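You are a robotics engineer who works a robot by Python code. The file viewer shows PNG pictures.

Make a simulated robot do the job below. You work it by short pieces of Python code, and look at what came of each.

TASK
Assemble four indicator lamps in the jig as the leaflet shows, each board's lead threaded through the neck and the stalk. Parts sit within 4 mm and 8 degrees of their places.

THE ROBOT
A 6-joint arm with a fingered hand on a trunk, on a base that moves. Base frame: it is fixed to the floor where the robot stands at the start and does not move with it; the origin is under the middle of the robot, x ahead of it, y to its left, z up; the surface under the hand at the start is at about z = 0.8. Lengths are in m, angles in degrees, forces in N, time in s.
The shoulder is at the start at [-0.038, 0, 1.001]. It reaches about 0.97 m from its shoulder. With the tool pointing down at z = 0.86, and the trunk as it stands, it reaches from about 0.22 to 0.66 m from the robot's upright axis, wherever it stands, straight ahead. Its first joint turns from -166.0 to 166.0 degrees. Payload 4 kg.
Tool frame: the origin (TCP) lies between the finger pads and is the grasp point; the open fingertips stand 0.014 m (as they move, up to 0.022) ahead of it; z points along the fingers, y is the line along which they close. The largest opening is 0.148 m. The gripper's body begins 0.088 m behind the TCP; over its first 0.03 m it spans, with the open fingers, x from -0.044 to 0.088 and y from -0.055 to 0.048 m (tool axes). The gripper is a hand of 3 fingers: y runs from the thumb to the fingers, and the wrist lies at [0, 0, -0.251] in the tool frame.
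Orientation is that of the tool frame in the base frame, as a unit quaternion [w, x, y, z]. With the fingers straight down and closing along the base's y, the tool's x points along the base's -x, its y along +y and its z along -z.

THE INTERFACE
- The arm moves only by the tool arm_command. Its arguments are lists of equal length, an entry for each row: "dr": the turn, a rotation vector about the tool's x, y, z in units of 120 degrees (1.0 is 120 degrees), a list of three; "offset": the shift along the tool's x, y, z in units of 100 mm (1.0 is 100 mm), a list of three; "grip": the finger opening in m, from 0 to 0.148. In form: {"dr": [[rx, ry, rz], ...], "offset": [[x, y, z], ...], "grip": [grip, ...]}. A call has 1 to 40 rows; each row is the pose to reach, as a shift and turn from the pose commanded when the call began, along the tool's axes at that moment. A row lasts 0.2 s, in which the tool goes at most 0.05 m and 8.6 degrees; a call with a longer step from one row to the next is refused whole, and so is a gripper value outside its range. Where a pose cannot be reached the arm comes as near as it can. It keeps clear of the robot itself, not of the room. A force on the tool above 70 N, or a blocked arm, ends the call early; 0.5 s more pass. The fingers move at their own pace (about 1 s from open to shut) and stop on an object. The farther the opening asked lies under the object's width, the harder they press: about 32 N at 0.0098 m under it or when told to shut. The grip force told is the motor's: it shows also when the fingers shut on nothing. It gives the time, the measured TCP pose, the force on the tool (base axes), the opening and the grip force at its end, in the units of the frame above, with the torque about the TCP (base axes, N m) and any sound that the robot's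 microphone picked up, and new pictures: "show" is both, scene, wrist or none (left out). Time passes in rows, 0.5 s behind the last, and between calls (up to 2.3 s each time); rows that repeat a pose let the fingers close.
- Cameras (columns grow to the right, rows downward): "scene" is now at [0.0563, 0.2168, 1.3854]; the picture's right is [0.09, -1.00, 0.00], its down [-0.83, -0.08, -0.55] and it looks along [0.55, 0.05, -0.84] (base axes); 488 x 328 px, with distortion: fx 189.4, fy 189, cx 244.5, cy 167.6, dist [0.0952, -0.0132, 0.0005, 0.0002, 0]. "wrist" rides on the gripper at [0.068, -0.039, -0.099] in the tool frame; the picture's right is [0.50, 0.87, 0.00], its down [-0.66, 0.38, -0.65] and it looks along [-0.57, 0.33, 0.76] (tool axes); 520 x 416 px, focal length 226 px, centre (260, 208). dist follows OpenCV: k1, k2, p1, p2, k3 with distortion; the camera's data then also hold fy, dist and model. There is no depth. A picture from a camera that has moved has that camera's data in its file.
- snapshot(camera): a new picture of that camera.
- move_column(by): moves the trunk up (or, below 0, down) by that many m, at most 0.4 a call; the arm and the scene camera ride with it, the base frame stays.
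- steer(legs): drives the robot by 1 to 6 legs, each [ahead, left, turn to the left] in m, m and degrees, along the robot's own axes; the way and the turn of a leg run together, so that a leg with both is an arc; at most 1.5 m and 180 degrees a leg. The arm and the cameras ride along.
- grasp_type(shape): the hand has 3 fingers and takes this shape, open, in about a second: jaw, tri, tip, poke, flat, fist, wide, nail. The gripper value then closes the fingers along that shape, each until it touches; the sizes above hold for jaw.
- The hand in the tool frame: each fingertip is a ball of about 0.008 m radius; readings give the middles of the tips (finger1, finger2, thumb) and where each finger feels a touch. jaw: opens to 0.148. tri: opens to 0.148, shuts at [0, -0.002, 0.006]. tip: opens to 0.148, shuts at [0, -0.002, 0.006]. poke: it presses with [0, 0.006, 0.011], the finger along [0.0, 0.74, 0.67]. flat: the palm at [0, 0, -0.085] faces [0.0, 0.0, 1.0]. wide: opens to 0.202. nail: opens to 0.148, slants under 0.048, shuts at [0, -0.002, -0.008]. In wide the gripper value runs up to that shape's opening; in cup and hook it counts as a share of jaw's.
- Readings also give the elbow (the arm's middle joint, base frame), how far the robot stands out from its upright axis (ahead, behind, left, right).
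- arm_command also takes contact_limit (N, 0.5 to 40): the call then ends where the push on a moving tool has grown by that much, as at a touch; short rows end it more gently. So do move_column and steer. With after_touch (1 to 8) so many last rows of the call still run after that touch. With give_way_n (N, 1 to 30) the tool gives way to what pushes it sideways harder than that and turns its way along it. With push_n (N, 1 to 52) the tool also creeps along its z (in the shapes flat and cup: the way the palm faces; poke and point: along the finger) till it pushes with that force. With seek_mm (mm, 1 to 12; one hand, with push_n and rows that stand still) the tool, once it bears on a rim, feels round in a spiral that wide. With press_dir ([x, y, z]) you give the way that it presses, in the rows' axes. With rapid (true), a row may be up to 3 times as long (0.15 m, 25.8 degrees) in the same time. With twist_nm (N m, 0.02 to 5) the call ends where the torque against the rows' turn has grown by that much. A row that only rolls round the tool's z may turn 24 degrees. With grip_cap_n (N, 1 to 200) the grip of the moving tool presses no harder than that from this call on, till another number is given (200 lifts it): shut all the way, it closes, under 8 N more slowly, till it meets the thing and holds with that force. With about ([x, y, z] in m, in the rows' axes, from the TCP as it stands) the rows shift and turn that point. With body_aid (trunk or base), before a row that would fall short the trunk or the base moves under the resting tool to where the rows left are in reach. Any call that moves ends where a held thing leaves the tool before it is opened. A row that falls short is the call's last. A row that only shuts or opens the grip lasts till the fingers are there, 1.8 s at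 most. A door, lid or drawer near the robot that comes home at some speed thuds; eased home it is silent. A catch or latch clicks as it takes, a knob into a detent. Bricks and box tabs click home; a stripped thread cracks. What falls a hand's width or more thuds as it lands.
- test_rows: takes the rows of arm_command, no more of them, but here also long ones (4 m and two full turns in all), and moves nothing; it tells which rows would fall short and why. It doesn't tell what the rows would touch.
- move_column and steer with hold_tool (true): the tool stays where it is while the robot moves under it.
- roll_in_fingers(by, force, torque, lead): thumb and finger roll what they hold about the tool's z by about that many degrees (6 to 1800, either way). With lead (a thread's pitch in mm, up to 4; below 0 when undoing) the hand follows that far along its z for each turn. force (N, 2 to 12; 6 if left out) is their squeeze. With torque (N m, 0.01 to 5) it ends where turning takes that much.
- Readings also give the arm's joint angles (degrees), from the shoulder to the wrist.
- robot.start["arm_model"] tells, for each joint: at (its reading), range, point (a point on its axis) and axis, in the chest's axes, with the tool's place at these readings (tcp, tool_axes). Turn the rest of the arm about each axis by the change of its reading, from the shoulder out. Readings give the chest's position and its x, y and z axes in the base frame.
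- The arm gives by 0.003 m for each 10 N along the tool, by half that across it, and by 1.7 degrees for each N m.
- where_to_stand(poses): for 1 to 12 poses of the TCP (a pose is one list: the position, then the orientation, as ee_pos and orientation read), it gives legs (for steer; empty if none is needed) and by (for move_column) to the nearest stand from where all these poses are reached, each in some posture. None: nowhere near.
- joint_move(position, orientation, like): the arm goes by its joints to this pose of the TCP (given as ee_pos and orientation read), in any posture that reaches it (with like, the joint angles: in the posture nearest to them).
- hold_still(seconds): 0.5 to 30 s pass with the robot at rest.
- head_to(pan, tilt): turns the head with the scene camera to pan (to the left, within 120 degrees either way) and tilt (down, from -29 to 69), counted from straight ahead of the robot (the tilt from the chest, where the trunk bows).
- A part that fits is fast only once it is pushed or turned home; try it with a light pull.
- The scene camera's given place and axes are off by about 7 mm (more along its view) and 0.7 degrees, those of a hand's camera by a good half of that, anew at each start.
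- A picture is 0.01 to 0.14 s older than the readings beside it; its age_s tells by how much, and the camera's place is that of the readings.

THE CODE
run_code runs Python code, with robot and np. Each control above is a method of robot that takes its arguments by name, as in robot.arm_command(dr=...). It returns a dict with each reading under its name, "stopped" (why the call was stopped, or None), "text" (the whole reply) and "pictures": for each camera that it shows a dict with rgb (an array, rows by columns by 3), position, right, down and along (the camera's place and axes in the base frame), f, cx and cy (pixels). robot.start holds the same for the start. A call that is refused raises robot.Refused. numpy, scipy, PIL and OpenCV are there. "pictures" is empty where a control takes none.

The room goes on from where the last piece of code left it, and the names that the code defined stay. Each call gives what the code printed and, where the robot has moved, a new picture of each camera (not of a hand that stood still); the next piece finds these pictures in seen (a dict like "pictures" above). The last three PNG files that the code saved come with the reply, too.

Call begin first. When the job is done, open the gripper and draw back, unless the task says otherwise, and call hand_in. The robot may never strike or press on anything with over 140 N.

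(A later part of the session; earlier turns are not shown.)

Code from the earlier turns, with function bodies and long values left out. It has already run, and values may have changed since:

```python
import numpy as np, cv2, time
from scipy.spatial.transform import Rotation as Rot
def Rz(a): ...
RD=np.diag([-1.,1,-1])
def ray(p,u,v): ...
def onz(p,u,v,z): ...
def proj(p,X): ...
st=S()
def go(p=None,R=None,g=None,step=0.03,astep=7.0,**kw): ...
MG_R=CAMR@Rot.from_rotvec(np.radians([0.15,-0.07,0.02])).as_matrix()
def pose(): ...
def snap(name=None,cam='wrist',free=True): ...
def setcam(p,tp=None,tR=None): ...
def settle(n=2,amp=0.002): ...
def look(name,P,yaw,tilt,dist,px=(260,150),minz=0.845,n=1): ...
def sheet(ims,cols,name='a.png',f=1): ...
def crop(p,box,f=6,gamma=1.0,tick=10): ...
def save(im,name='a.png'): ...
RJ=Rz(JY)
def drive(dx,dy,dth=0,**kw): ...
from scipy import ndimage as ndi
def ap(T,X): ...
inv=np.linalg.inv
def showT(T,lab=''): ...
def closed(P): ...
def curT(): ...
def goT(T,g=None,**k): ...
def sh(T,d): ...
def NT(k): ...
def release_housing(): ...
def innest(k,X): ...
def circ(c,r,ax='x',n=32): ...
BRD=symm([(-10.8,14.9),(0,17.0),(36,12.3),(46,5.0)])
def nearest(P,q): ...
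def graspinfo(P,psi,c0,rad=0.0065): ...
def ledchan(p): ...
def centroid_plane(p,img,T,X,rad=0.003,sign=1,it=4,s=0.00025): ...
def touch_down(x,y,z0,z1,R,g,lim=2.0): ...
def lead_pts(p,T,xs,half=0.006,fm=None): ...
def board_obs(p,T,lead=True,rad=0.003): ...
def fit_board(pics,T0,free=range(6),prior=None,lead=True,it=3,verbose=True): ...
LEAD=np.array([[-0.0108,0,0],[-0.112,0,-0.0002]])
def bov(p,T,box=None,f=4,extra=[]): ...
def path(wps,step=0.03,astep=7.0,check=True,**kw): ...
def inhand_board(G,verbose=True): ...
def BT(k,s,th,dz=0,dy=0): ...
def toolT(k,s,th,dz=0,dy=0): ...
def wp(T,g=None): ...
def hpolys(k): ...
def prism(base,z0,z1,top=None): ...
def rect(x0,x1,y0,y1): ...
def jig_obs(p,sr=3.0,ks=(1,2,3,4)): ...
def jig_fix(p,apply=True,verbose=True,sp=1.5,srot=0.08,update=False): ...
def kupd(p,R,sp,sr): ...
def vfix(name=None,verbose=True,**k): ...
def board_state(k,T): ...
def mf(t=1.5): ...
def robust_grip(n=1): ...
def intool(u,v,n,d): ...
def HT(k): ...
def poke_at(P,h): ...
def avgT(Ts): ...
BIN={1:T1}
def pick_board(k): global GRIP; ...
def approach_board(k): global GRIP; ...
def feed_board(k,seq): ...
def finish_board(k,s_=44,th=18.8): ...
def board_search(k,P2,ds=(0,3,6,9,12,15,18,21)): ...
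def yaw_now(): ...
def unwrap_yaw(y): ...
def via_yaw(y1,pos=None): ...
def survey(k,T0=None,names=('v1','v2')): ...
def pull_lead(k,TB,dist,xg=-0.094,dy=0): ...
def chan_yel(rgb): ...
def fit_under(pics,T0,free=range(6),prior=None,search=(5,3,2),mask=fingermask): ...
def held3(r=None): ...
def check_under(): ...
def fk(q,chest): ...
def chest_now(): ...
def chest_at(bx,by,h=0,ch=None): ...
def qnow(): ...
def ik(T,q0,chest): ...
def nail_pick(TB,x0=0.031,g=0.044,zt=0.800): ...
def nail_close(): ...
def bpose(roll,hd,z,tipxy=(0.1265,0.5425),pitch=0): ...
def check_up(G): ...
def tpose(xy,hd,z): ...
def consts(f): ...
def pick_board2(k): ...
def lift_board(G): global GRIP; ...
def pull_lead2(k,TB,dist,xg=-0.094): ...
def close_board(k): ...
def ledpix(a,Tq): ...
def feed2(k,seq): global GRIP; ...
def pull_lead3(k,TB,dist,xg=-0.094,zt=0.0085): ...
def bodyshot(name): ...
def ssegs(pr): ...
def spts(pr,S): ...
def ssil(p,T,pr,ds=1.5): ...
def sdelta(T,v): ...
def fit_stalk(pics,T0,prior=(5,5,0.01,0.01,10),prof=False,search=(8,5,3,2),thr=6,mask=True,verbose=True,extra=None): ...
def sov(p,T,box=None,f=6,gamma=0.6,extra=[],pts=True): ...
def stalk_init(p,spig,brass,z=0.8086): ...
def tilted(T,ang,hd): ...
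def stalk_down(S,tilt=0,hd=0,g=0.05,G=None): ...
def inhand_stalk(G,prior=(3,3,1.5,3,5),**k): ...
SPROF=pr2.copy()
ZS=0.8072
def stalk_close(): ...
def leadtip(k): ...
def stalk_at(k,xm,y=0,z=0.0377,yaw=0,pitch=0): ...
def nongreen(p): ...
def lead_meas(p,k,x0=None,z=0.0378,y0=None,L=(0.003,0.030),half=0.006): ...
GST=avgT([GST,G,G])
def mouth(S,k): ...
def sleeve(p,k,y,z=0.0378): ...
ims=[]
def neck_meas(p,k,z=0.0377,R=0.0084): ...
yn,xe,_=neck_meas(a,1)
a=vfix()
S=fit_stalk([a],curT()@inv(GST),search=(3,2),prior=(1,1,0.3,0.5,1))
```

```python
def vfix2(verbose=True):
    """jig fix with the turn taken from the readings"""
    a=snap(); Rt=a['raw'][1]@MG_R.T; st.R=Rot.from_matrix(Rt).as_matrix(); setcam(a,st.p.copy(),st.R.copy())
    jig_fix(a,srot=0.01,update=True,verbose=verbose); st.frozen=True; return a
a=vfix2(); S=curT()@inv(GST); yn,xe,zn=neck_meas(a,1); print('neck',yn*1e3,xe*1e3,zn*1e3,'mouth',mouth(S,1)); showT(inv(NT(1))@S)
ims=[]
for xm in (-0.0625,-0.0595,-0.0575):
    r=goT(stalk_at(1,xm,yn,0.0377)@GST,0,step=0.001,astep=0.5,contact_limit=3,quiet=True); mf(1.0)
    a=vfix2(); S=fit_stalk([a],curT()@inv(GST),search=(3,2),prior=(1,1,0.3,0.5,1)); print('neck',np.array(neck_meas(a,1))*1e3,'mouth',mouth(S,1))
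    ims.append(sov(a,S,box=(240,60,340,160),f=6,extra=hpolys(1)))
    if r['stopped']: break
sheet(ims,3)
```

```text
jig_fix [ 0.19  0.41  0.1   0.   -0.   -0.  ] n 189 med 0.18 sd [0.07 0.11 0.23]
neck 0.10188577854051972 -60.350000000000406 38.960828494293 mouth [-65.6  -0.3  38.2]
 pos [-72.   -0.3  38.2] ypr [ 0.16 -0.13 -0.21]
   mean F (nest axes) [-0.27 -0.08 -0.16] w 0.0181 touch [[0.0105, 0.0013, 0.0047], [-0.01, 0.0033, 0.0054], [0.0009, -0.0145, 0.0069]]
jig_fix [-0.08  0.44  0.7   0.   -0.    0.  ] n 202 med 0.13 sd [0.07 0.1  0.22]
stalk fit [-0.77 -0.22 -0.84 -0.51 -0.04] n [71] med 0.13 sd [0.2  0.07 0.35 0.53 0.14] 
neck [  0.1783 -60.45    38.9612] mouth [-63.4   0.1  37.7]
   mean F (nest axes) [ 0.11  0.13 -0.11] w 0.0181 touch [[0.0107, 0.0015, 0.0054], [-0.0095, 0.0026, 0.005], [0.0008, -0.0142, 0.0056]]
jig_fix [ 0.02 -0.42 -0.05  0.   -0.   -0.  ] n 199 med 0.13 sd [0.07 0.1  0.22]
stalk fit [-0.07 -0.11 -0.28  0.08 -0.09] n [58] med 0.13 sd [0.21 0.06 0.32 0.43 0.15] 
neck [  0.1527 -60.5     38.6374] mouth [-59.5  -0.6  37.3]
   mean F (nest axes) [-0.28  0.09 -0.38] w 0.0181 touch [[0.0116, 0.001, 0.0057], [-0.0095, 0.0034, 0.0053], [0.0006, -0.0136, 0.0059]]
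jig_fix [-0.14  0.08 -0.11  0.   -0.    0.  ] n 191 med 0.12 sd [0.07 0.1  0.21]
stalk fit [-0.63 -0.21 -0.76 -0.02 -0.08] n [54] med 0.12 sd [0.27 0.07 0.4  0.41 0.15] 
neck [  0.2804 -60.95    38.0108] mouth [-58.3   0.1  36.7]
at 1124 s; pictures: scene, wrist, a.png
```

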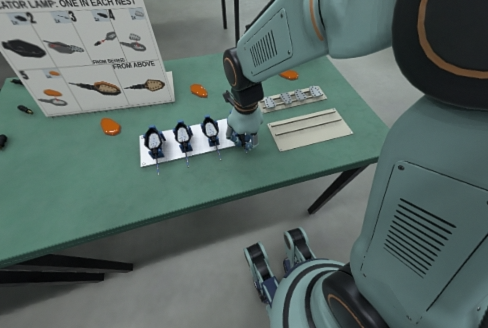

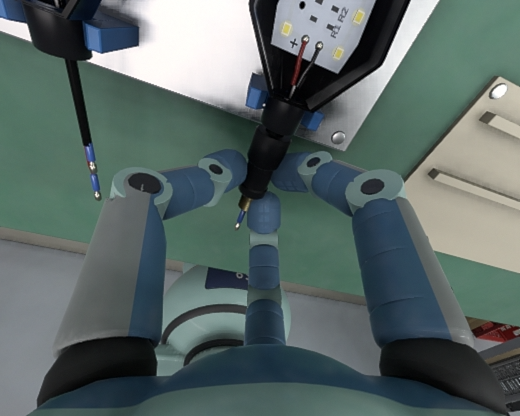

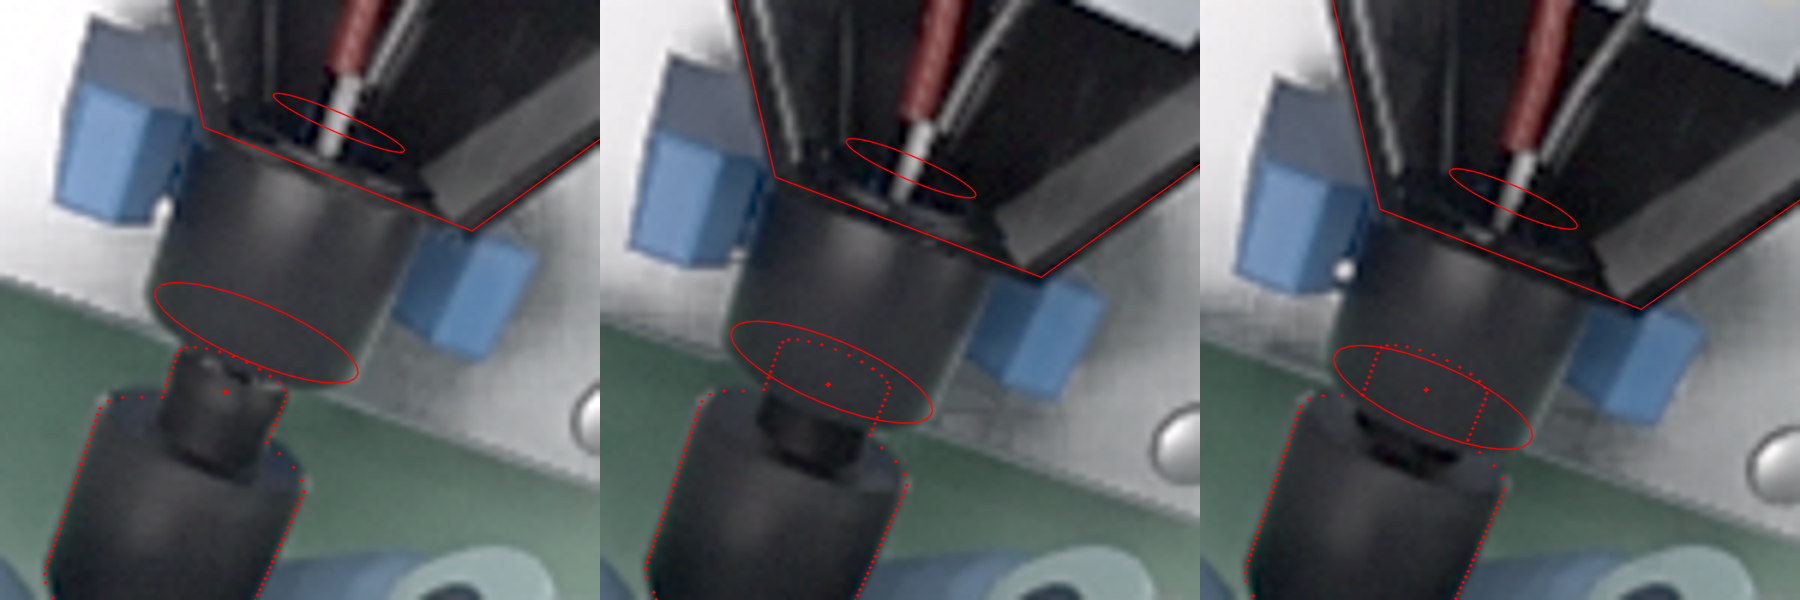

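```python
ims=[]
for xm in (-0.0555,-0.0535,-0.0515):
    r=goT(stalk_at(1,xm,yn,0.0377)@GST,0,step=0.0007,astep=0.5,contact_limit=6); F=mf(1.0)
    a=vfix2(); S=curT()@inv(GST); print('mouth',mouth(S,1))
    ims.append(sov(a,S,box=(230,60,340,230),f=5,extra=hpolys(1)))
    if r['stopped'] or abs(F[0])>4: break
sheet(ims,3)
```

```text
t 1125.5 est [0.2662 0.0871 0.8456] ee [0.2659, 0.0878, 0.8463] F [0.4, 0.7, 0.7] w 0.0181 gf 14.5 stop: None
   > touch: [[0.0111, 0.0009, 0.0058], [-0.0087, 0.0028, 0.0045], [0.0018, -0.0143, 0.0061]]
   > heard: snap
   mean F (nest axes) [0.77 0.07 0.03] w 0.0181 touch [[0.011, 0.001, 0.0051], [-0.009, 0.0029, 0.005], [0.0008, -0.0151, 0.006]]
jig_fix [ 0.14  0.31 -0.1   0.    0.    0.  ] n 192 med 0.12 sd [0.08 0.1  0.21]
mouth [-55.3   0.6  38. ]
t 1127.5 est [0.2682 0.087  0.8456] ee [0.2657, 0.0865, 0.8455] F [-0.8, 0.2, -0.7] w 0.0176 gf 15.0 stop: None
   > touch: [[0.0108, 0.0009, 0.0055], [-0.0107, 0.0037, 0.0047], [0.0007, -0.0144, 0.0062]]
   mean F (nest axes) [-0.5   0.2   0.13] w 0.0176 touch [[0.0109, 0.002, 0.0057], [-0.0104, 0.0041, 0.0054], [0.0007, -0.0139, 0.0057]]
jig_fix [ 0.3   0.13  0.25  0.   -0.    0.  ] n 195 med 0.1 sd [0.08 0.1  0.21]
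mouth [-53.2   0.1  37.9]
t 1129.3 est [0.2702 0.0868 0.8456] ee [0.2659, 0.0862, 0.8456] F [-1.9, 0.5, -0.2] w 0.0176 gf 14.9 stop: None
   > touch: [[0.0109, 0.0006, 0.0047], [-0.0097, 0.003, 0.0055], [0.0009, -0.0144, 0.006]]
   mean F (nest axes) [-2.59  0.44 -0.21] w 0.0176 touch [[0.0108, 0.0007, 0.0051], [-0.0095, 0.003, 0.0054], [0.0011, -0.014, 0.0057]]
jig_fix [-1.44 -0.01  0.18  0.   -0.    0.  ] n 190 med 0.11 sd [0.08 0.1  0.21]
mouth [-52.9  -0.1  37.8]
at 1130 s; pictures: scene, wrist, a.png
```

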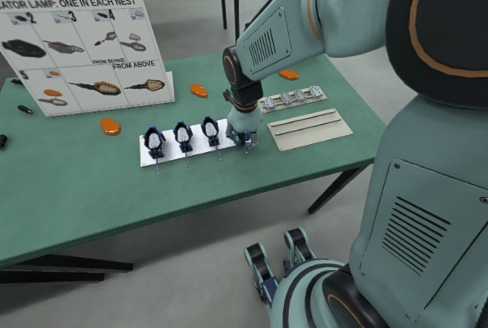

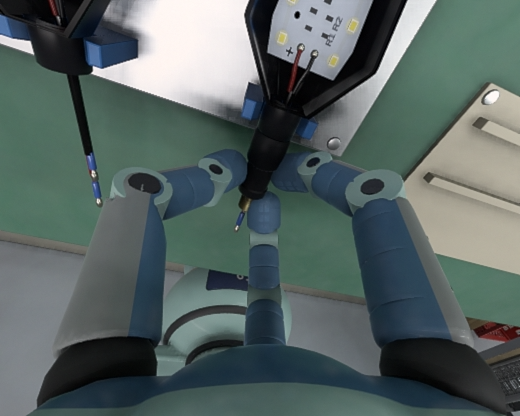

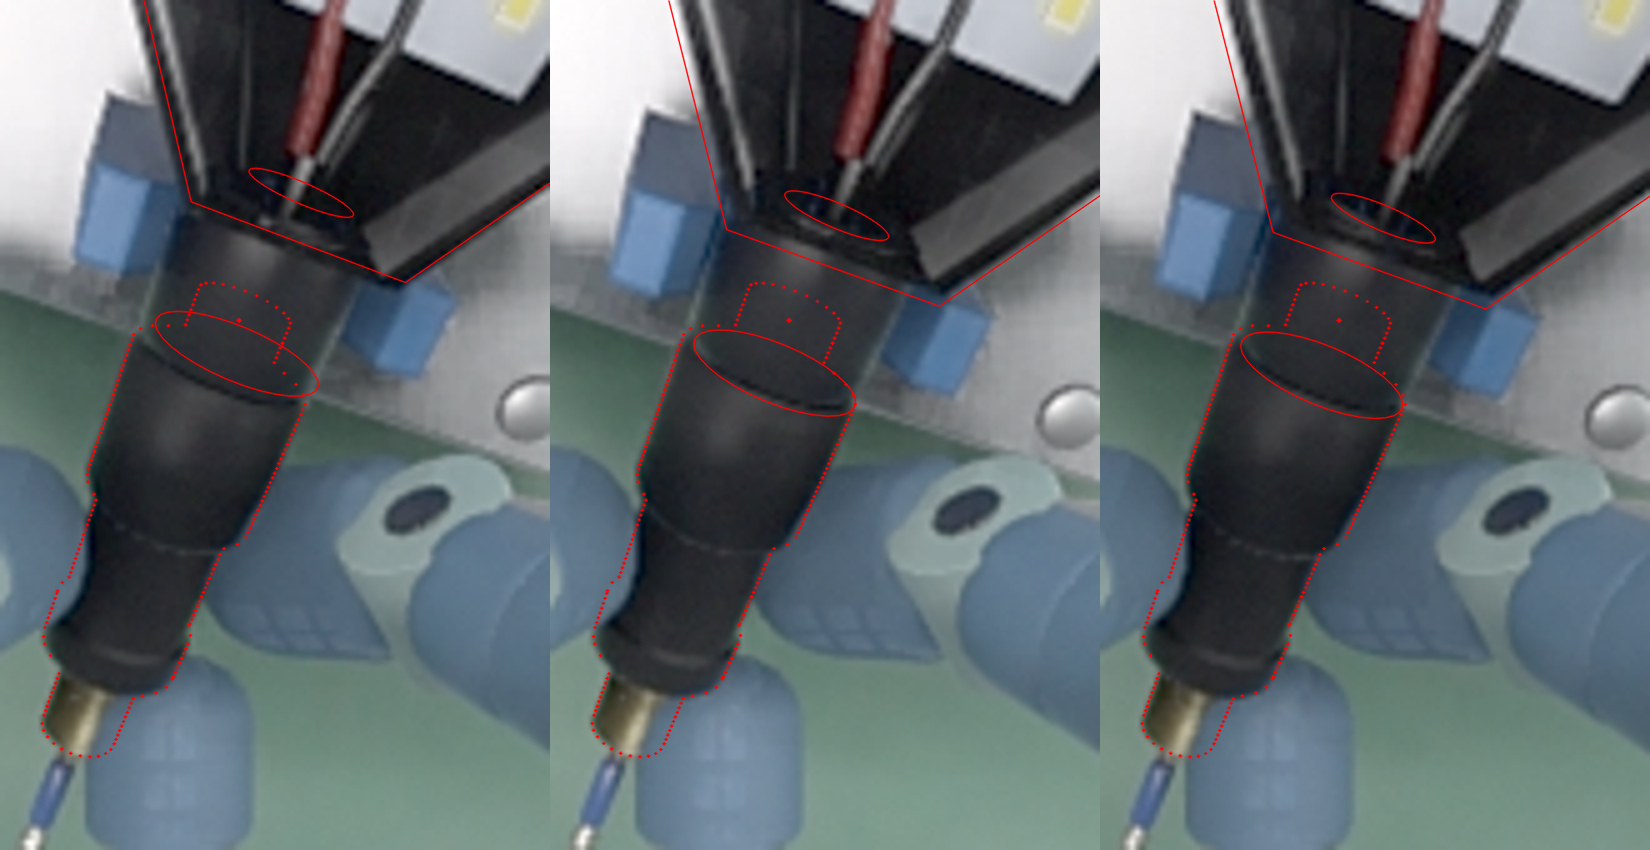

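```python
p,R=pose(); go(p+RJ@[-0.0040,0,0],R,0,step=0.001,contact_limit=2.5,quiet=True); mf(1.0); a1=vfix2(); S=curT()@inv(GST); print('mouth',mouth(S,1))
i1=sov(a1,S,box=(230,60,340,230),f=5,extra=hpolys(1))
goT(stalk_at(1,-0.0538,0.0,0.0377)@GST,0,step=0.001,contact_limit=2.5,quiet=True); mf(1.0)
p,R=pose(); path([(p,R,g) for g in (0.019,0.023,0.03,0.04,0.045)],quiet=True)
a2=vfix2(); i2=sov(a2,stalk_at(1,-0.0535),box=(230,60,340,230),f=5,extra=hpolys(1))
go(p+[0,0,0.04],R,0.045,step=0.008,quiet=True); st.frozen=False
a3=snap(); jig_fix(a3); i3=sov(a3,stalk_at(1,-0.0535),box=(215,10,325,180),f=5,extra=hpolys(1))
sheet([i1,i2,i3],3)
```

```text
mean F (nest axes) [1.89 0.09 0.1 ] w 0.0175 touch [[0.011, 0.0015, 0.0046], [-0.0095, 0.0023, 0.0056], [0.0, -0.0143, 0.0058]]
jig_fix [ 1.63 -0.18  0.07  0.   -0.    0.  ] n 193 med 0.11 sd [0.08 0.1  0.21]
mouth [-55.3  -0.2  37.9]
   mean F (nest axes) [-0.08  0.12  0.29] w 0.0175 touch [[0.0102, 0.0006, 0.0052], [-0.0087, 0.0031, 0.005], [0.0004, -0.0147, 0.0065]]
jig_fix [-0.62 -0.25 -0.82  0.    0.    0.  ] n 167 med 0.13 sd [0.08 0.11 0.23]
jig_fix [ 0.28 -0.29  0.6   0.23 -0.    0.04] n 178 med 0.09 sd [0.26 0.77 0.32]
at 1138 s; pictures: scene, wrist, a.png
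```

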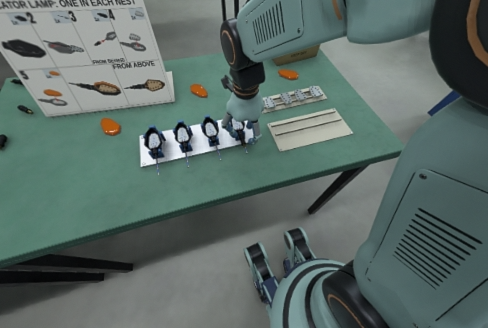

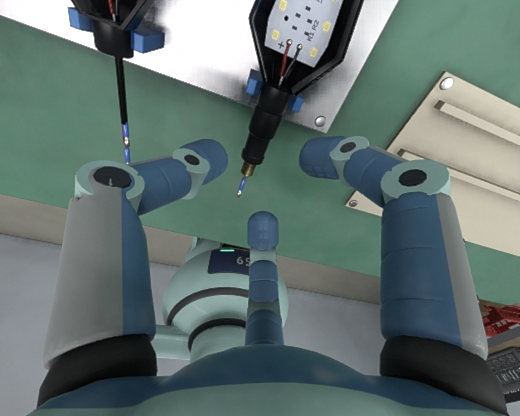

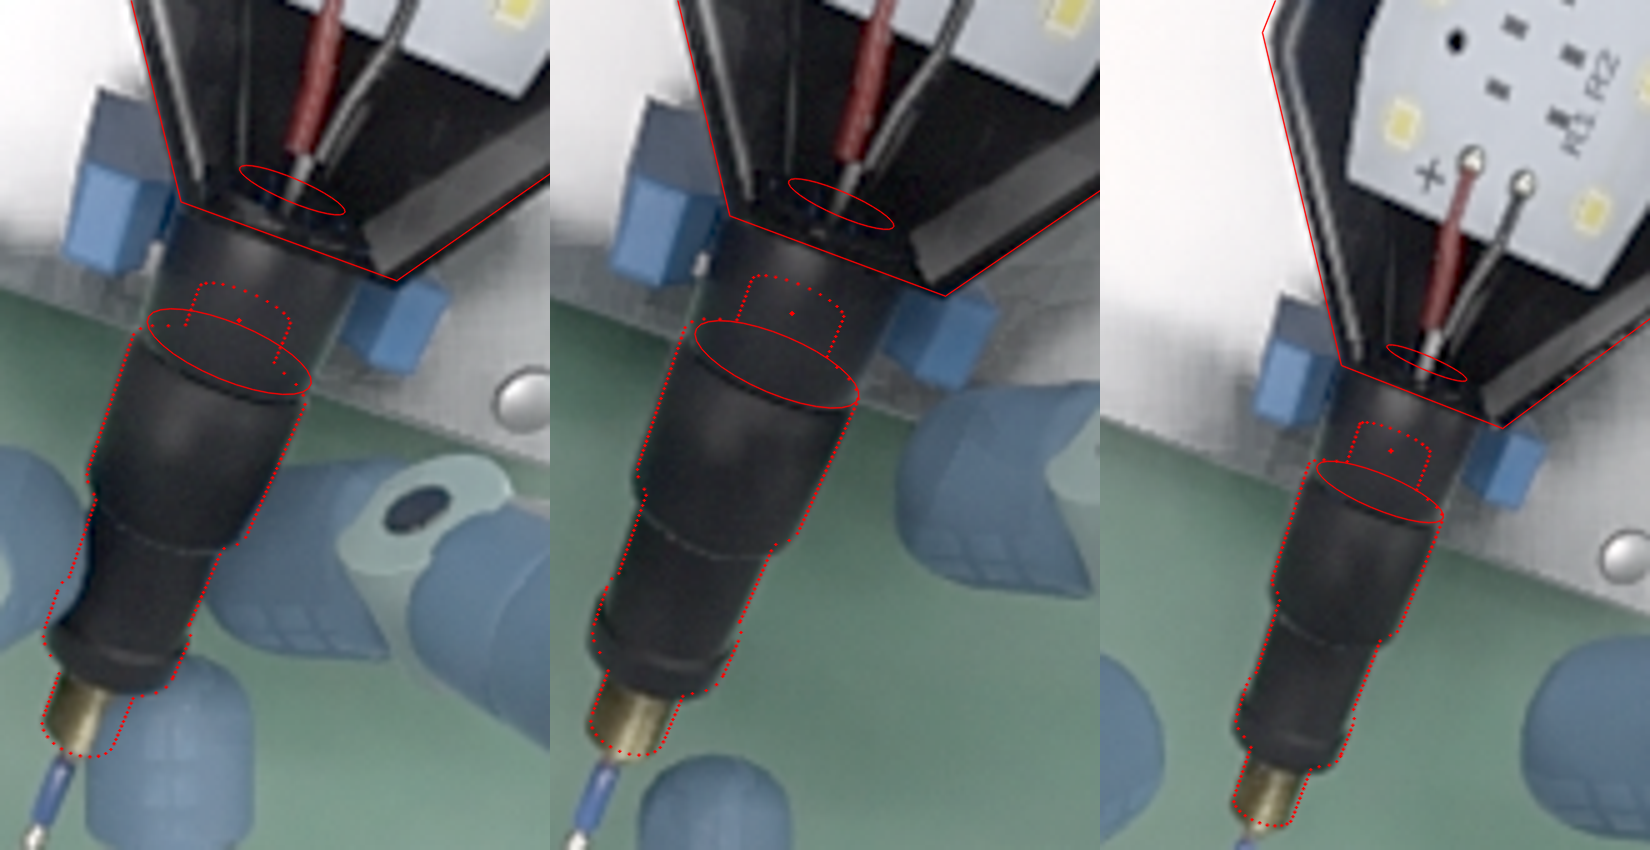

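```python
p,R=pose(); go(np.array([0.25,0.0,0.93]),R,0.148,quiet=True)
drive(0.0,0.60)
r=robot.head_to(pan=10,tilt=55); s_=r['pictures']['scene']; st.r=r
save(crop(s_,(0,0,488,328),f=4,tick=20))
```

```text
t 1144.5 est [0.2489 0.6016 0.9297] ee [0.2487, 0.6009, 0.9303] F [-1.2, 0.1, -0.2] w 0.1474 gf 0.0 stop: None
   base [-0.149, 0.6313, 0.4]
at 1146 s; pictures: scene, wrist, a.png
```

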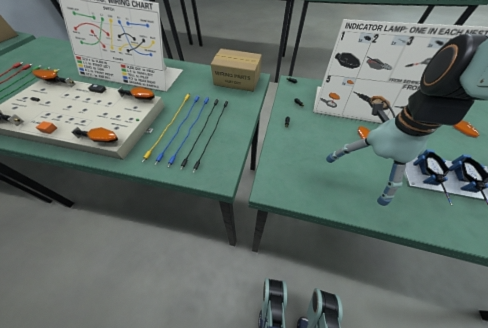

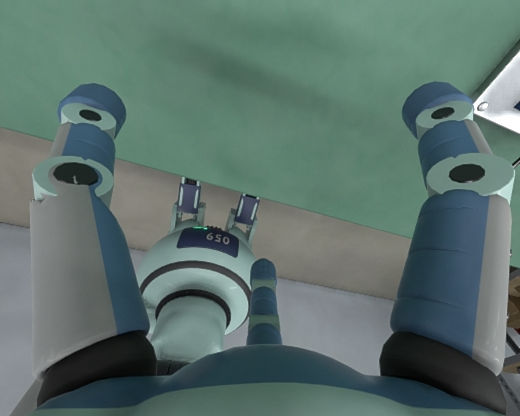

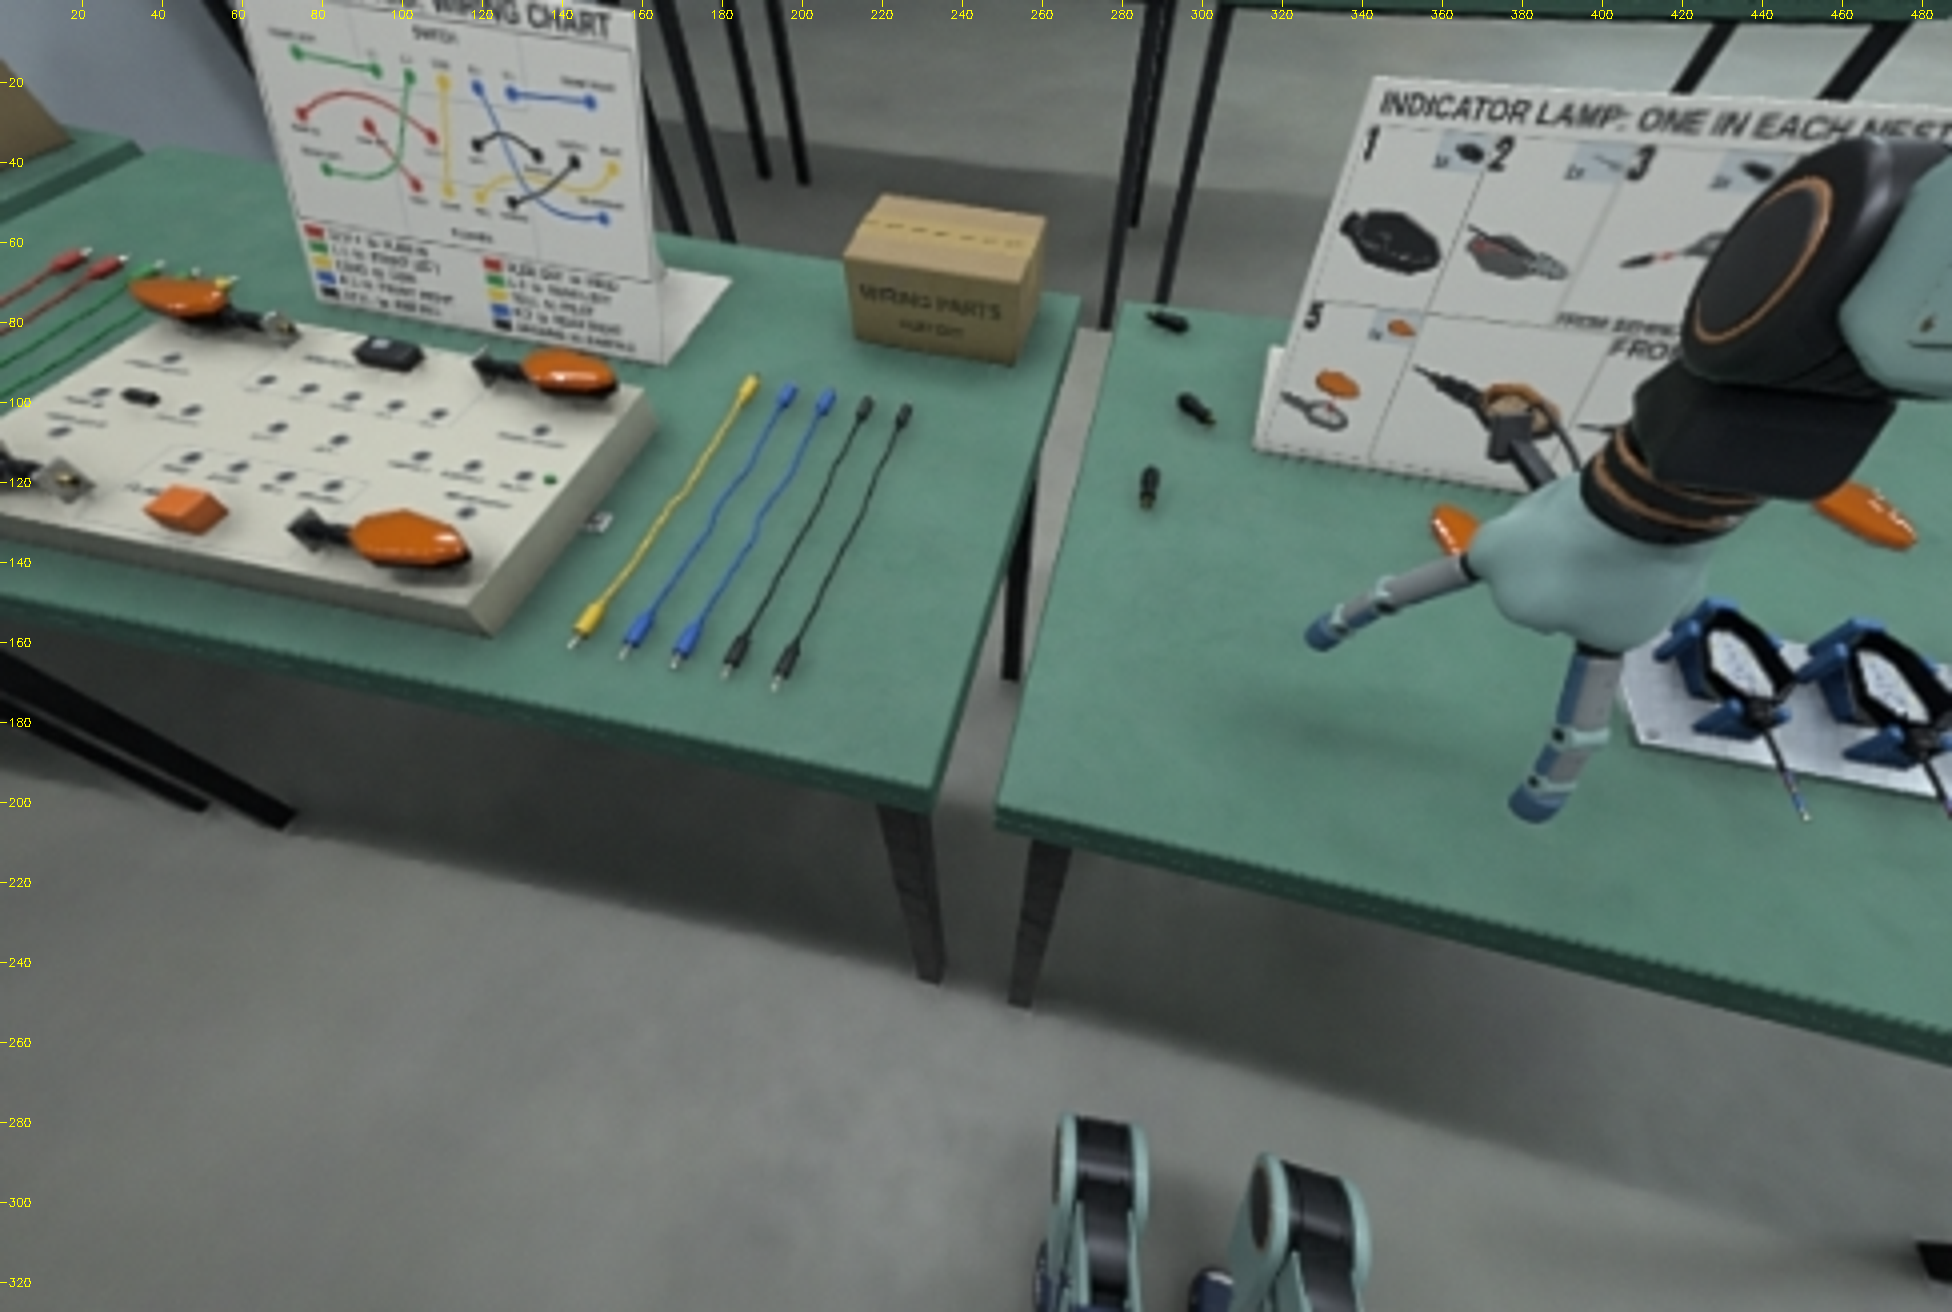

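```python
for nm,(u,v),z in [('corner FL',(249,203),0.8),('corner BL',(281,75),0.8),('leg',(254.5,251),0.0),('st1',(287,121),0.808),('st2',(298,102),0.808),('st3',(292,80),0.808),('leaf base',(313,112),0.8),('leaf back',(317,87),0.8)]:
    print(nm,onz(s_,u,v,z).round(3))
drive(0.0,-0.11); drive(0.19,0.0)
p,R=pose(); print(p)
go(np.array([0.45,0.70,0.93]),R,quiet=True)
q1=look('L1',np.array([0.60,0.77,0.808]),-150,-5,0.26,(260,150),minz=0.85)
if q1: save(crop(q1,(0,0,520,416),f=3,tick=20))
```

```text
corner FL [0.163 0.883 0.8  ]
corner BL [0.893 0.838 0.8  ]
leg [0.2   0.837 0.   ]
st1 [0.546 0.788 0.808]
st2 [0.676 0.748 0.808]
st3 [0.843 0.782 0.808]
leaf base [0.629 0.682 0.8  ]
leaf back [0.814 0.662 0.8  ]
t 1147.6 est [0.249  0.4906 0.9295] ee [0.249, 0.4911, 0.9292] F [-0.5, 0.1, -1.4] w 0.1474 gf 0.1 stop: None
   base [-0.151, 0.5188, 0.1]
t 1149.5 est [0.4377 0.492  0.93  ] ee [0.4371, 0.4914, 0.9301] F [0.1, 0.1, 0.0] w 0.1474 gf 0.1 stop: None
   base [0.042, 0.5183, 0.3]
[0.4377 0.492  0.93  ]
L1 would fall short: row 6 (row 6: the arm is stretched; short by 0.015 m and 3.0 degrees; the last pose is in reach with the trunk moved by 0.1 m; with body_aid the robot looks for a place from which the rows are in reach)
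fingertips at the last pose, as now bent (base frame): [[0.706, 0.813, 0.931], [0.583, 0.742, 0.941], [0.583, 0.884, 0.93]]
at 1152 s; pictures: scene, wrist
```

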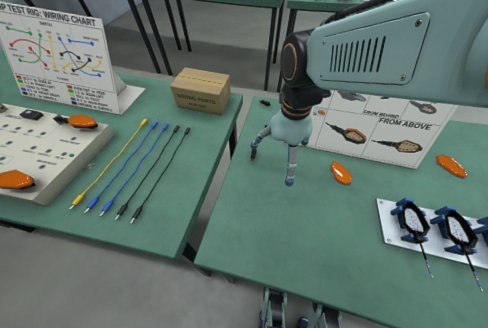

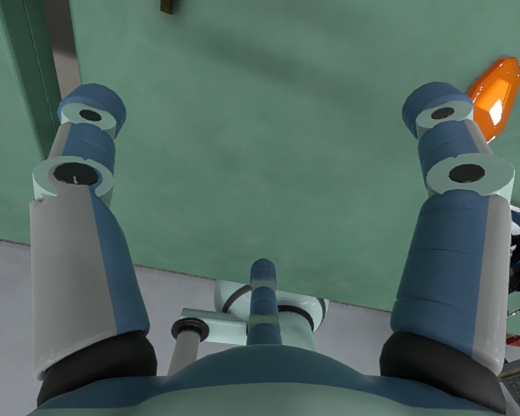

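```python
via_yaw(-30,np.array([0.44,0.74,0.93]))
q1=look('L1',np.array([0.60,0.775,0.808]),-30,-10,0.24,(260,190),minz=0.85)
print(pose()[0])
if q1: save(crop(q1,(0,0,520,416),f=3,tick=20))
```

```text
[0.5189 0.7754 0.8908]
at 1159 s; pictures: scene, wrist, a.png
```

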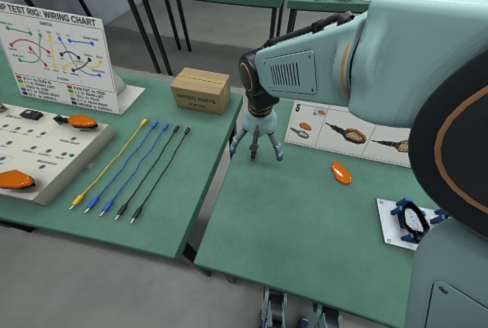

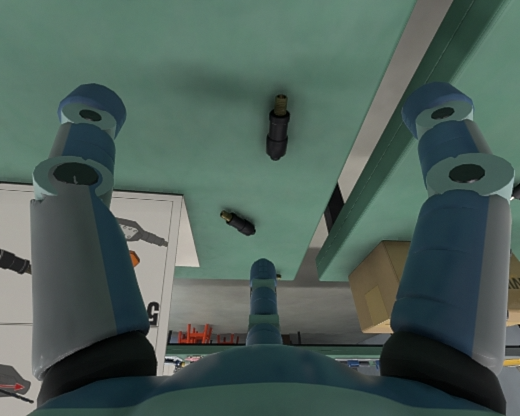

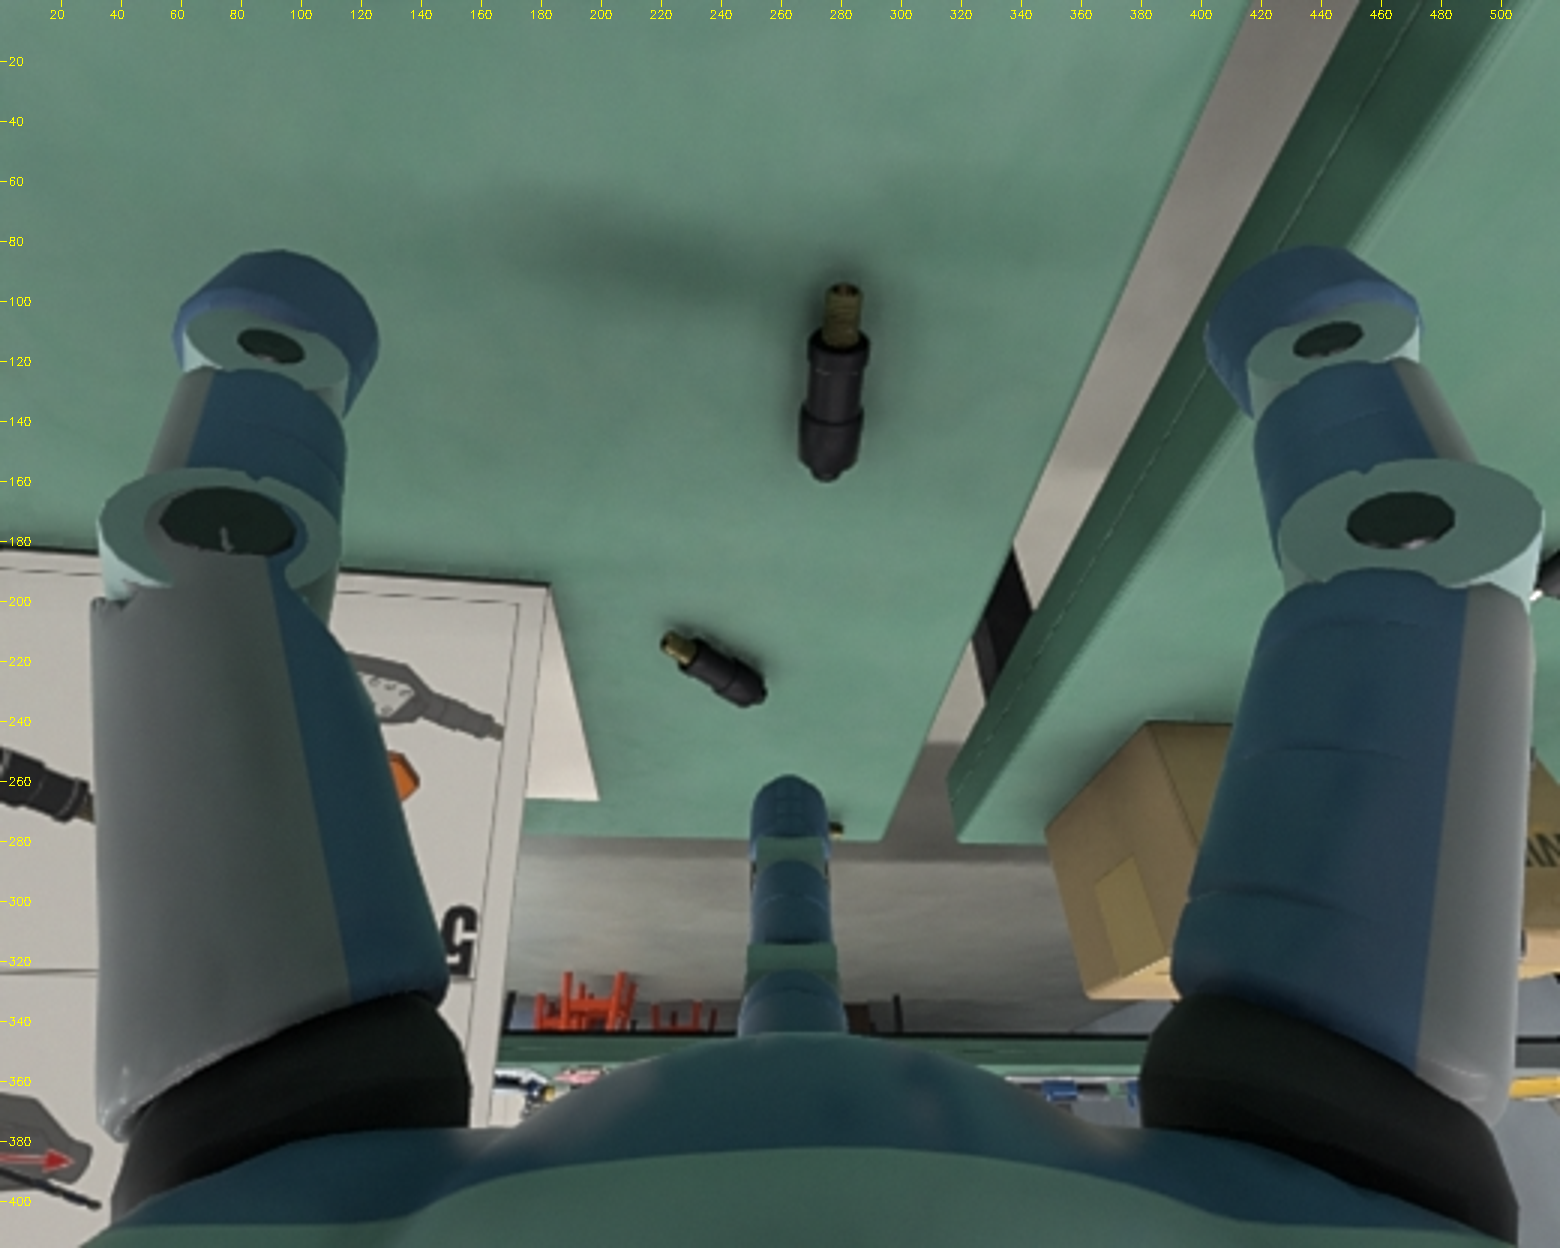

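```python
SA=fit_stalk([q1],stalk_init(q1,(275,155),(281,97),z=ZS),search=(6,4,2.5,2)); showT(SA,'SA')
SB=fit_stalk([q1],stalk_init(q1,(252,230),(224,214),z=ZS),search=(5,3,2)); showT(SB,'SB')
print('leaflet',onz(q1,183,194.5,0.803),onz(q1,199,266,0.803),'table corner',onz(q1,294,279.5,0.8),onz(q1,337,180,0.8),'far stalk brass',onz(q1,280,276,ZS))
d=ray(q1,163.5,372); print(q1['position'],d)
go(np.array([0.46,0.75,0.91]),Rz(-30)@RD,0.05,quiet=True); via_yaw(-190)
a,S2=stalk_down(SA)
a,S,G=stalk_close(); GST=G
save(sov(a,S,box=(150,80,380,280),f=5))
```

```text
stalk fit [-0.44  0.01 -0.    0.   -0.01] n [100] med 0.12 sd [0.09 0.04 0.01 0.01 0.16] 
SA pos [554.4 787.8 807.2] ypr [-1.91  0.   -0.  ]
stalk fit [-1.42 -1.14 -0.    0.   -1.65] n [76] med 0.15 sd [0.15 0.13 0.01 0.01 0.43] 
SB pos [681.2 759.4 807.2] ypr [41.41  0.   -0.  ]
leaflet [0.6167 0.6876 0.803 ] [0.804 0.666 0.803] table corner [0.8747 0.8422 0.8   ] [0.5976 0.8557 0.8   ] far stalk brass [0.839  0.8112 0.8072]
[0.4293 0.7738 0.9737] [ 0.9436 -0.3274 -0.0483]
stalk fit [-1.1  -0.46 -0.   -0.   -0.16] n [129] med 0.12 sd [0.06 0.03 0.01 0.01 0.11] 
stalk pos [553.3 787.3 807.2] ypr [-2.07 -0.    0.  ]
t 1170.8 est [0.5269 0.7838 0.8155] ee [0.5269, 0.7838, 0.8156] F [-0.4, 0.6, 0.3] w 0.0501 gf 0.1 stop: stopped in row 7: the force on the tool changed by as much as was asked; the commanded pose now lies on the row's line, as far along as the tool got
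   > stopped in row 7: the force on the tool changed by as much as was asked; the commanded pose now lies on the row's line, as far along as the tool got
stalk fit [ 0.47  0.45 -0.   -0.    0.13] n [130] med 0.13 sd [0.05 0.03 0.01 0.01 0.09] 
tool in stalk pos [-27.3  -4.7   8.4] ypr [  -8.46   -0.3  -179.93]
t 1173.9 est [0.5264 0.784  0.8151] ee [0.5268, 0.7837, 0.8156] F [0.4, -0.7, 0.6] w 0.0201 gf 9.2 stop: None
   > mean force: [0.04, -0.13, 0.41]
   > touch: [[0.0159, 0.0022, 0.0054], [-0.0091, 0.0013, 0.0061], [0.0012, -0.0131, 0.0056]]
[[0.0157, 0.0087, 0.0059], [-0.0122, 0.0085, 0.0055], [0.0003, -0.0203, 0.0063]]
stalk fit [ 1.44 -1.   -1.04  0.67 -3.3 ] n [86] med 0.18 sd [0.15 0.08 0.37 0.68 0.18] 
   tool in stalk pos [-29.3  -4.4   9. ] ypr [  -6.1    -0.66 -179.91]
stalk fit [1.25 1.23 0.77 1.68 3.51] n [84] med 0.13 sd [0.12 0.07 0.3  0.58 0.15] 
   tool in stalk pos [-31.1  -5.1   7.9] ypr [  -9.62   -2.33 -179.68]
stalk fit [ 0.26  0.86 -0.38  0.87  0.44] n [86] med 0.11 sd [0.11 0.06 0.29 0.59 0.15] 
   tool in stalk pos [-31.5  -5.9   8.2] ypr [ -10.07   -3.19 -179.53]
at 1178 s; pictures: scene, wrist, a.png
```

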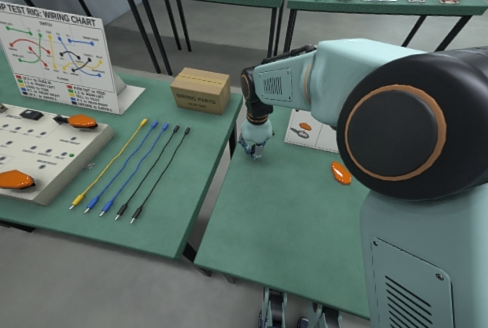

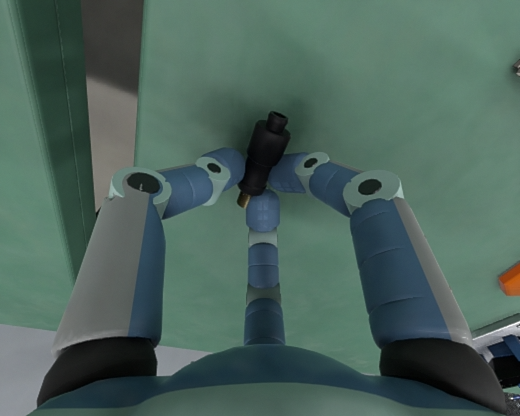

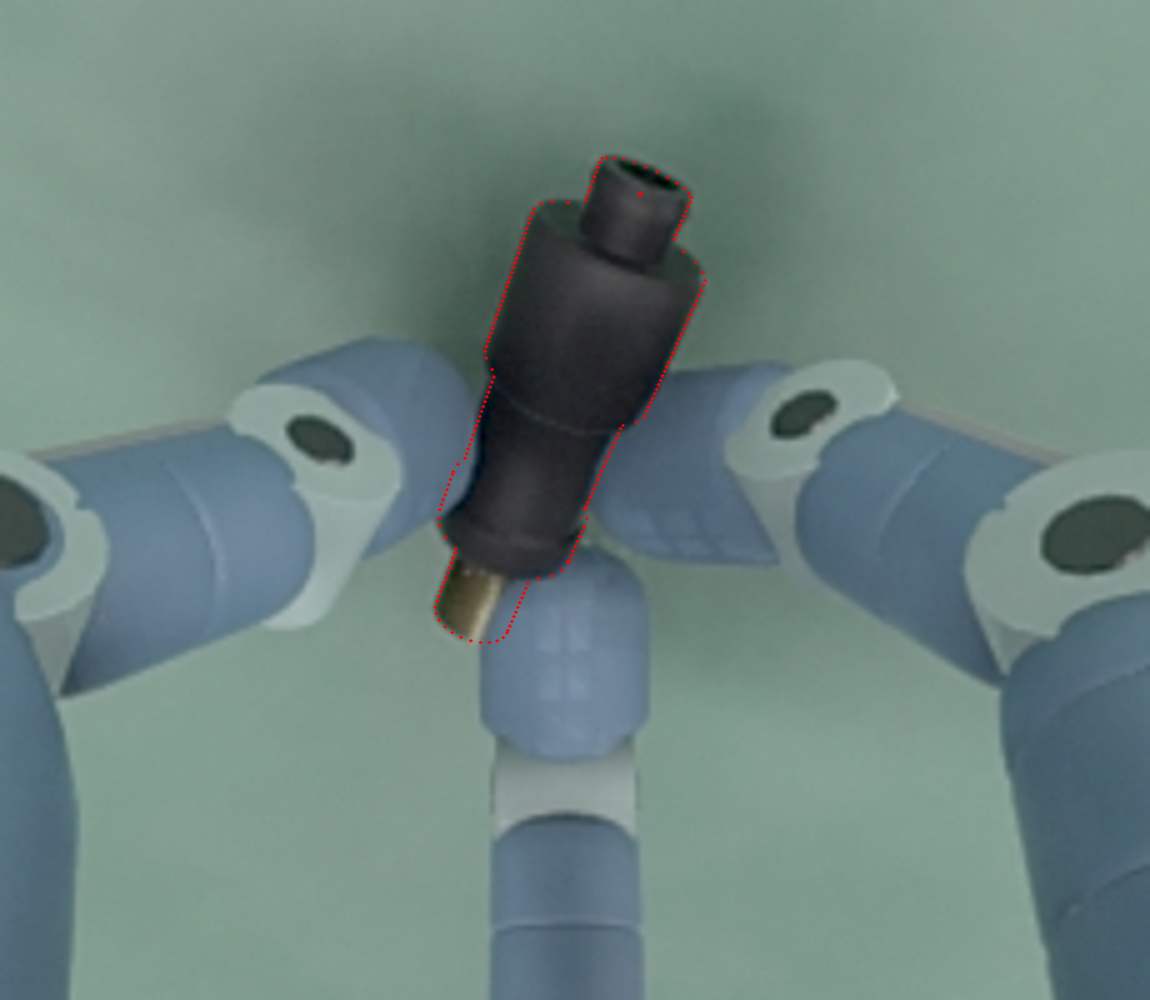

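```python
def stalk_align(k):
    global GST
    st.frozen=False
    tip=innest(k,leadtip(k))*1e-3; yl=np.degrees(np.arctan2(*(inv(NT(k))@BIN[k])[1::-1,0]))
    T1=stalk_at(k,-0.085,tip[1],0.0377+0.03,yl)@GST
    p,R=pose(); path([(np.r_[p[:2],max(p[2],0.885)],R,0),wp(sh(T1,(0,0,0.012)),0),wp(T1,0)],step=0.025,quiet=True); snap(); settle(2)
    a=snap(); v=jig_fix(a,apply=False,srot=0.01); b=np.zeros(3) if v is None else RJ.T@v[:3]*1e-3*0.7
    T1=stalk_at(k,tip[0]-0.012-b[0],tip[1]-b[1],0.0377-b[2],yl)@GST
    path([wp(sh(T1,(0,0,0.025)),0),wp(sh(T1,(0,0,0.003)),0)],step=0.012,quiet=True); snap(); settle(2)
    a,S,G1=inhand_stalk(GST); goT(T1,0,quiet=True); a,S,G2=inhand_stalk(G1); GST=avgT([G1,G2]); assert held3()
    zl=0.0378-b[2]
    t1,yw,o=lead_meas(a,k,z=zl,y0=tip[1]-b[1]); print('tip',(t1*1e3).round(1),'yaw',round(yw,1),'expected',((tip-b)*1e3).round(1))
    assert np.linalg.norm(t1-(tip-b))<0.005
    y=t1[1]
    for it in range(3):
        goT(stalk_at(k,t1[0]-0.003,y,zl-0.0002,yl)@GST,0,step=0.003,quiet=True)
        a,S,G=inhand_stalk(GST,prior=(2,2,0.5,1,3),verbose=False); t2,yw,o=lead_meas(a,k,z=zl,y0=t1[1],L=(0.006,0.03)); m=mouth(S,k)*1e-3
        C=np.ravel(ap(inv(NT(k)),a['position'])); my=C[1]+(m[1]-C[1])*(zl-C[2])/(m[2]-C[2])
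        e=t2[1]-my; print('lateral miss',round(e*1e3,2),'mouth',(m*1e3).round(1))
        y+=e
        if abs(e)<0.0005: break
    st.al=dict(k=k,tip=t1,y=y,z=zl-0.0002,yl=yl,sl=sleeve(a,k,t2[1]+0.001*yl/3,zl)); print(st.al)
    return sov(a,S,box=(240,50,330,170),f=8,extra=[ap(S,circ(np.array([SPROF[0]*1e-3,0,0]),0.0032)),ap(S,[[0,0,0],[0.04,0,0]])])
p,R=pose(); go(np.array([0.40,0.68,0.86]),R,0,step=0.025,quiet=True); a,S,GST=inhand_stalk(GST)
go(np.array([0.22,0.48,0.88]),R,0,step=0.025,quiet=True)
save(stalk_align(2))
```

```text
stalk fit [ 0.31 -0.02  0.52 -0.7   0.26] n [89] med 0.12 sd [0.1  0.06 0.27 0.53 0.15] 
   tool in stalk pos [-31.8  -5.8   7.8] ypr [ -10.33   -2.5  -179.65]
Traceback (most recent call last):
  File "code173", line 25, in <module>
    go(np.array([0.22,0.48,0.88]),R,0,step=0.025,quiet=True)
    ~~^^^^^^^^^^^^^^^^^^^^^^^^^^^^^^^^^^^^^^^^^^^^^^^^^^^^^^
  File "code51", line 6, in path
    if not t.startswith('every'): raise RuntimeError(t)
                                  ^^^^^^^^^^^^^^^^^^^^^
RuntimeError: would fall short: row 11 (row 11: joint 3 at its end (1 is at the shoulder); short by 0.005 m and 0.0 degrees; the last pose is in reach with the trunk moved by -0.05 m; with body_aid the robot looks for a place from which the rows are in reach)
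fingertips at the last pose, as now bent (base frame): [[0.229, 0.472, 0.877], [0.21, 0.477, 0.877], [0.223, 0.5, 0.875]]
at 1179 s; pictures: scene, wrist
```

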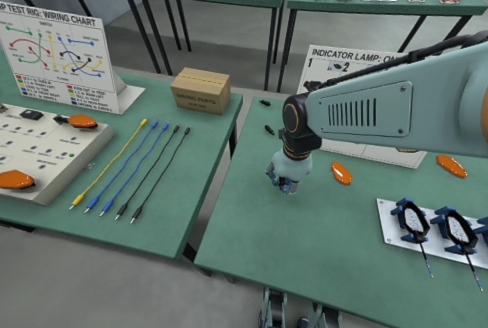

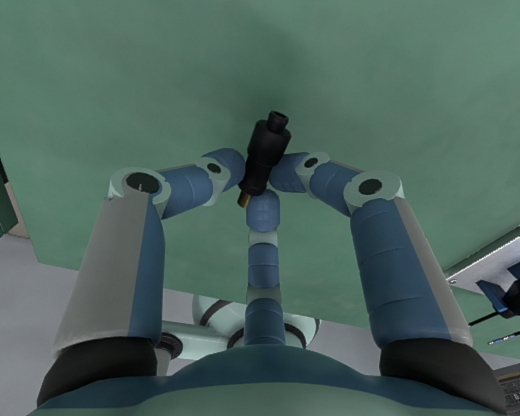

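```python
drive(-0.17,0); p,R=pose()
go(np.array([0.22,0.48,0.88]),R,0,step=0.025,quiet=True)
save(stalk_align(2))
```

```text
t 1181.2 est [0.2306 0.6804 0.8602] ee [0.2309, 0.6797, 0.8601] F [0.2, 0.2, -0.1] w 0.0176 gf 15.1 stop: None
   > touch: [[0.0098, 0.001, 0.0055], [-0.0086, 0.0014, 0.0053], [0.0011, -0.0149, 0.0053]]
   base [-0.1255, 0.5167, 0.2]
jig_fix [ 0.94 -1.25  0.36  0.    0.    0.  ] n 204 med 0.21 sd [0.07 0.14 0.38]
stalk fit [ 0.63 -0.12  0.31  0.39  0.46] n [88] med 0.13 sd [0.1  0.06 0.27 0.59 0.15] 
   tool in stalk pos [-32.5  -5.6   7.4] ypr [ -10.79   -2.88 -179.58]
stalk fit [-0.02 -0.02 -0.15 -0.41  0.06] n [87] med 0.1 sd [0.1  0.05 0.27 0.56 0.14] 
   tool in stalk pos [-32.5  -5.6   7.6] ypr [ -10.85   -2.47 -179.66]
tip [-135.8   -4.5   37.6] yaw 3.7 expected [-135.7   -5.6   37.6]
   tool in stalk pos [-32.5  -5.6   7.5] ypr [ -10.82   -2.62 -179.63]
lateral miss 0.08 mouth [-138.5   -4.8   37.3]
{'k': 2, 'tip': array([-0.1358, -0.0045,  0.0376]), 'y': np.float64(-0.004440999214085666), 'z': np.float64(0.03735066672171658), 'yl': np.float64(2.9394848015878527), 'sl': array([-129.3, -117.9, -109.5, -100.9])}
at 1195 s; pictures: scene, wrist, a.png
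```

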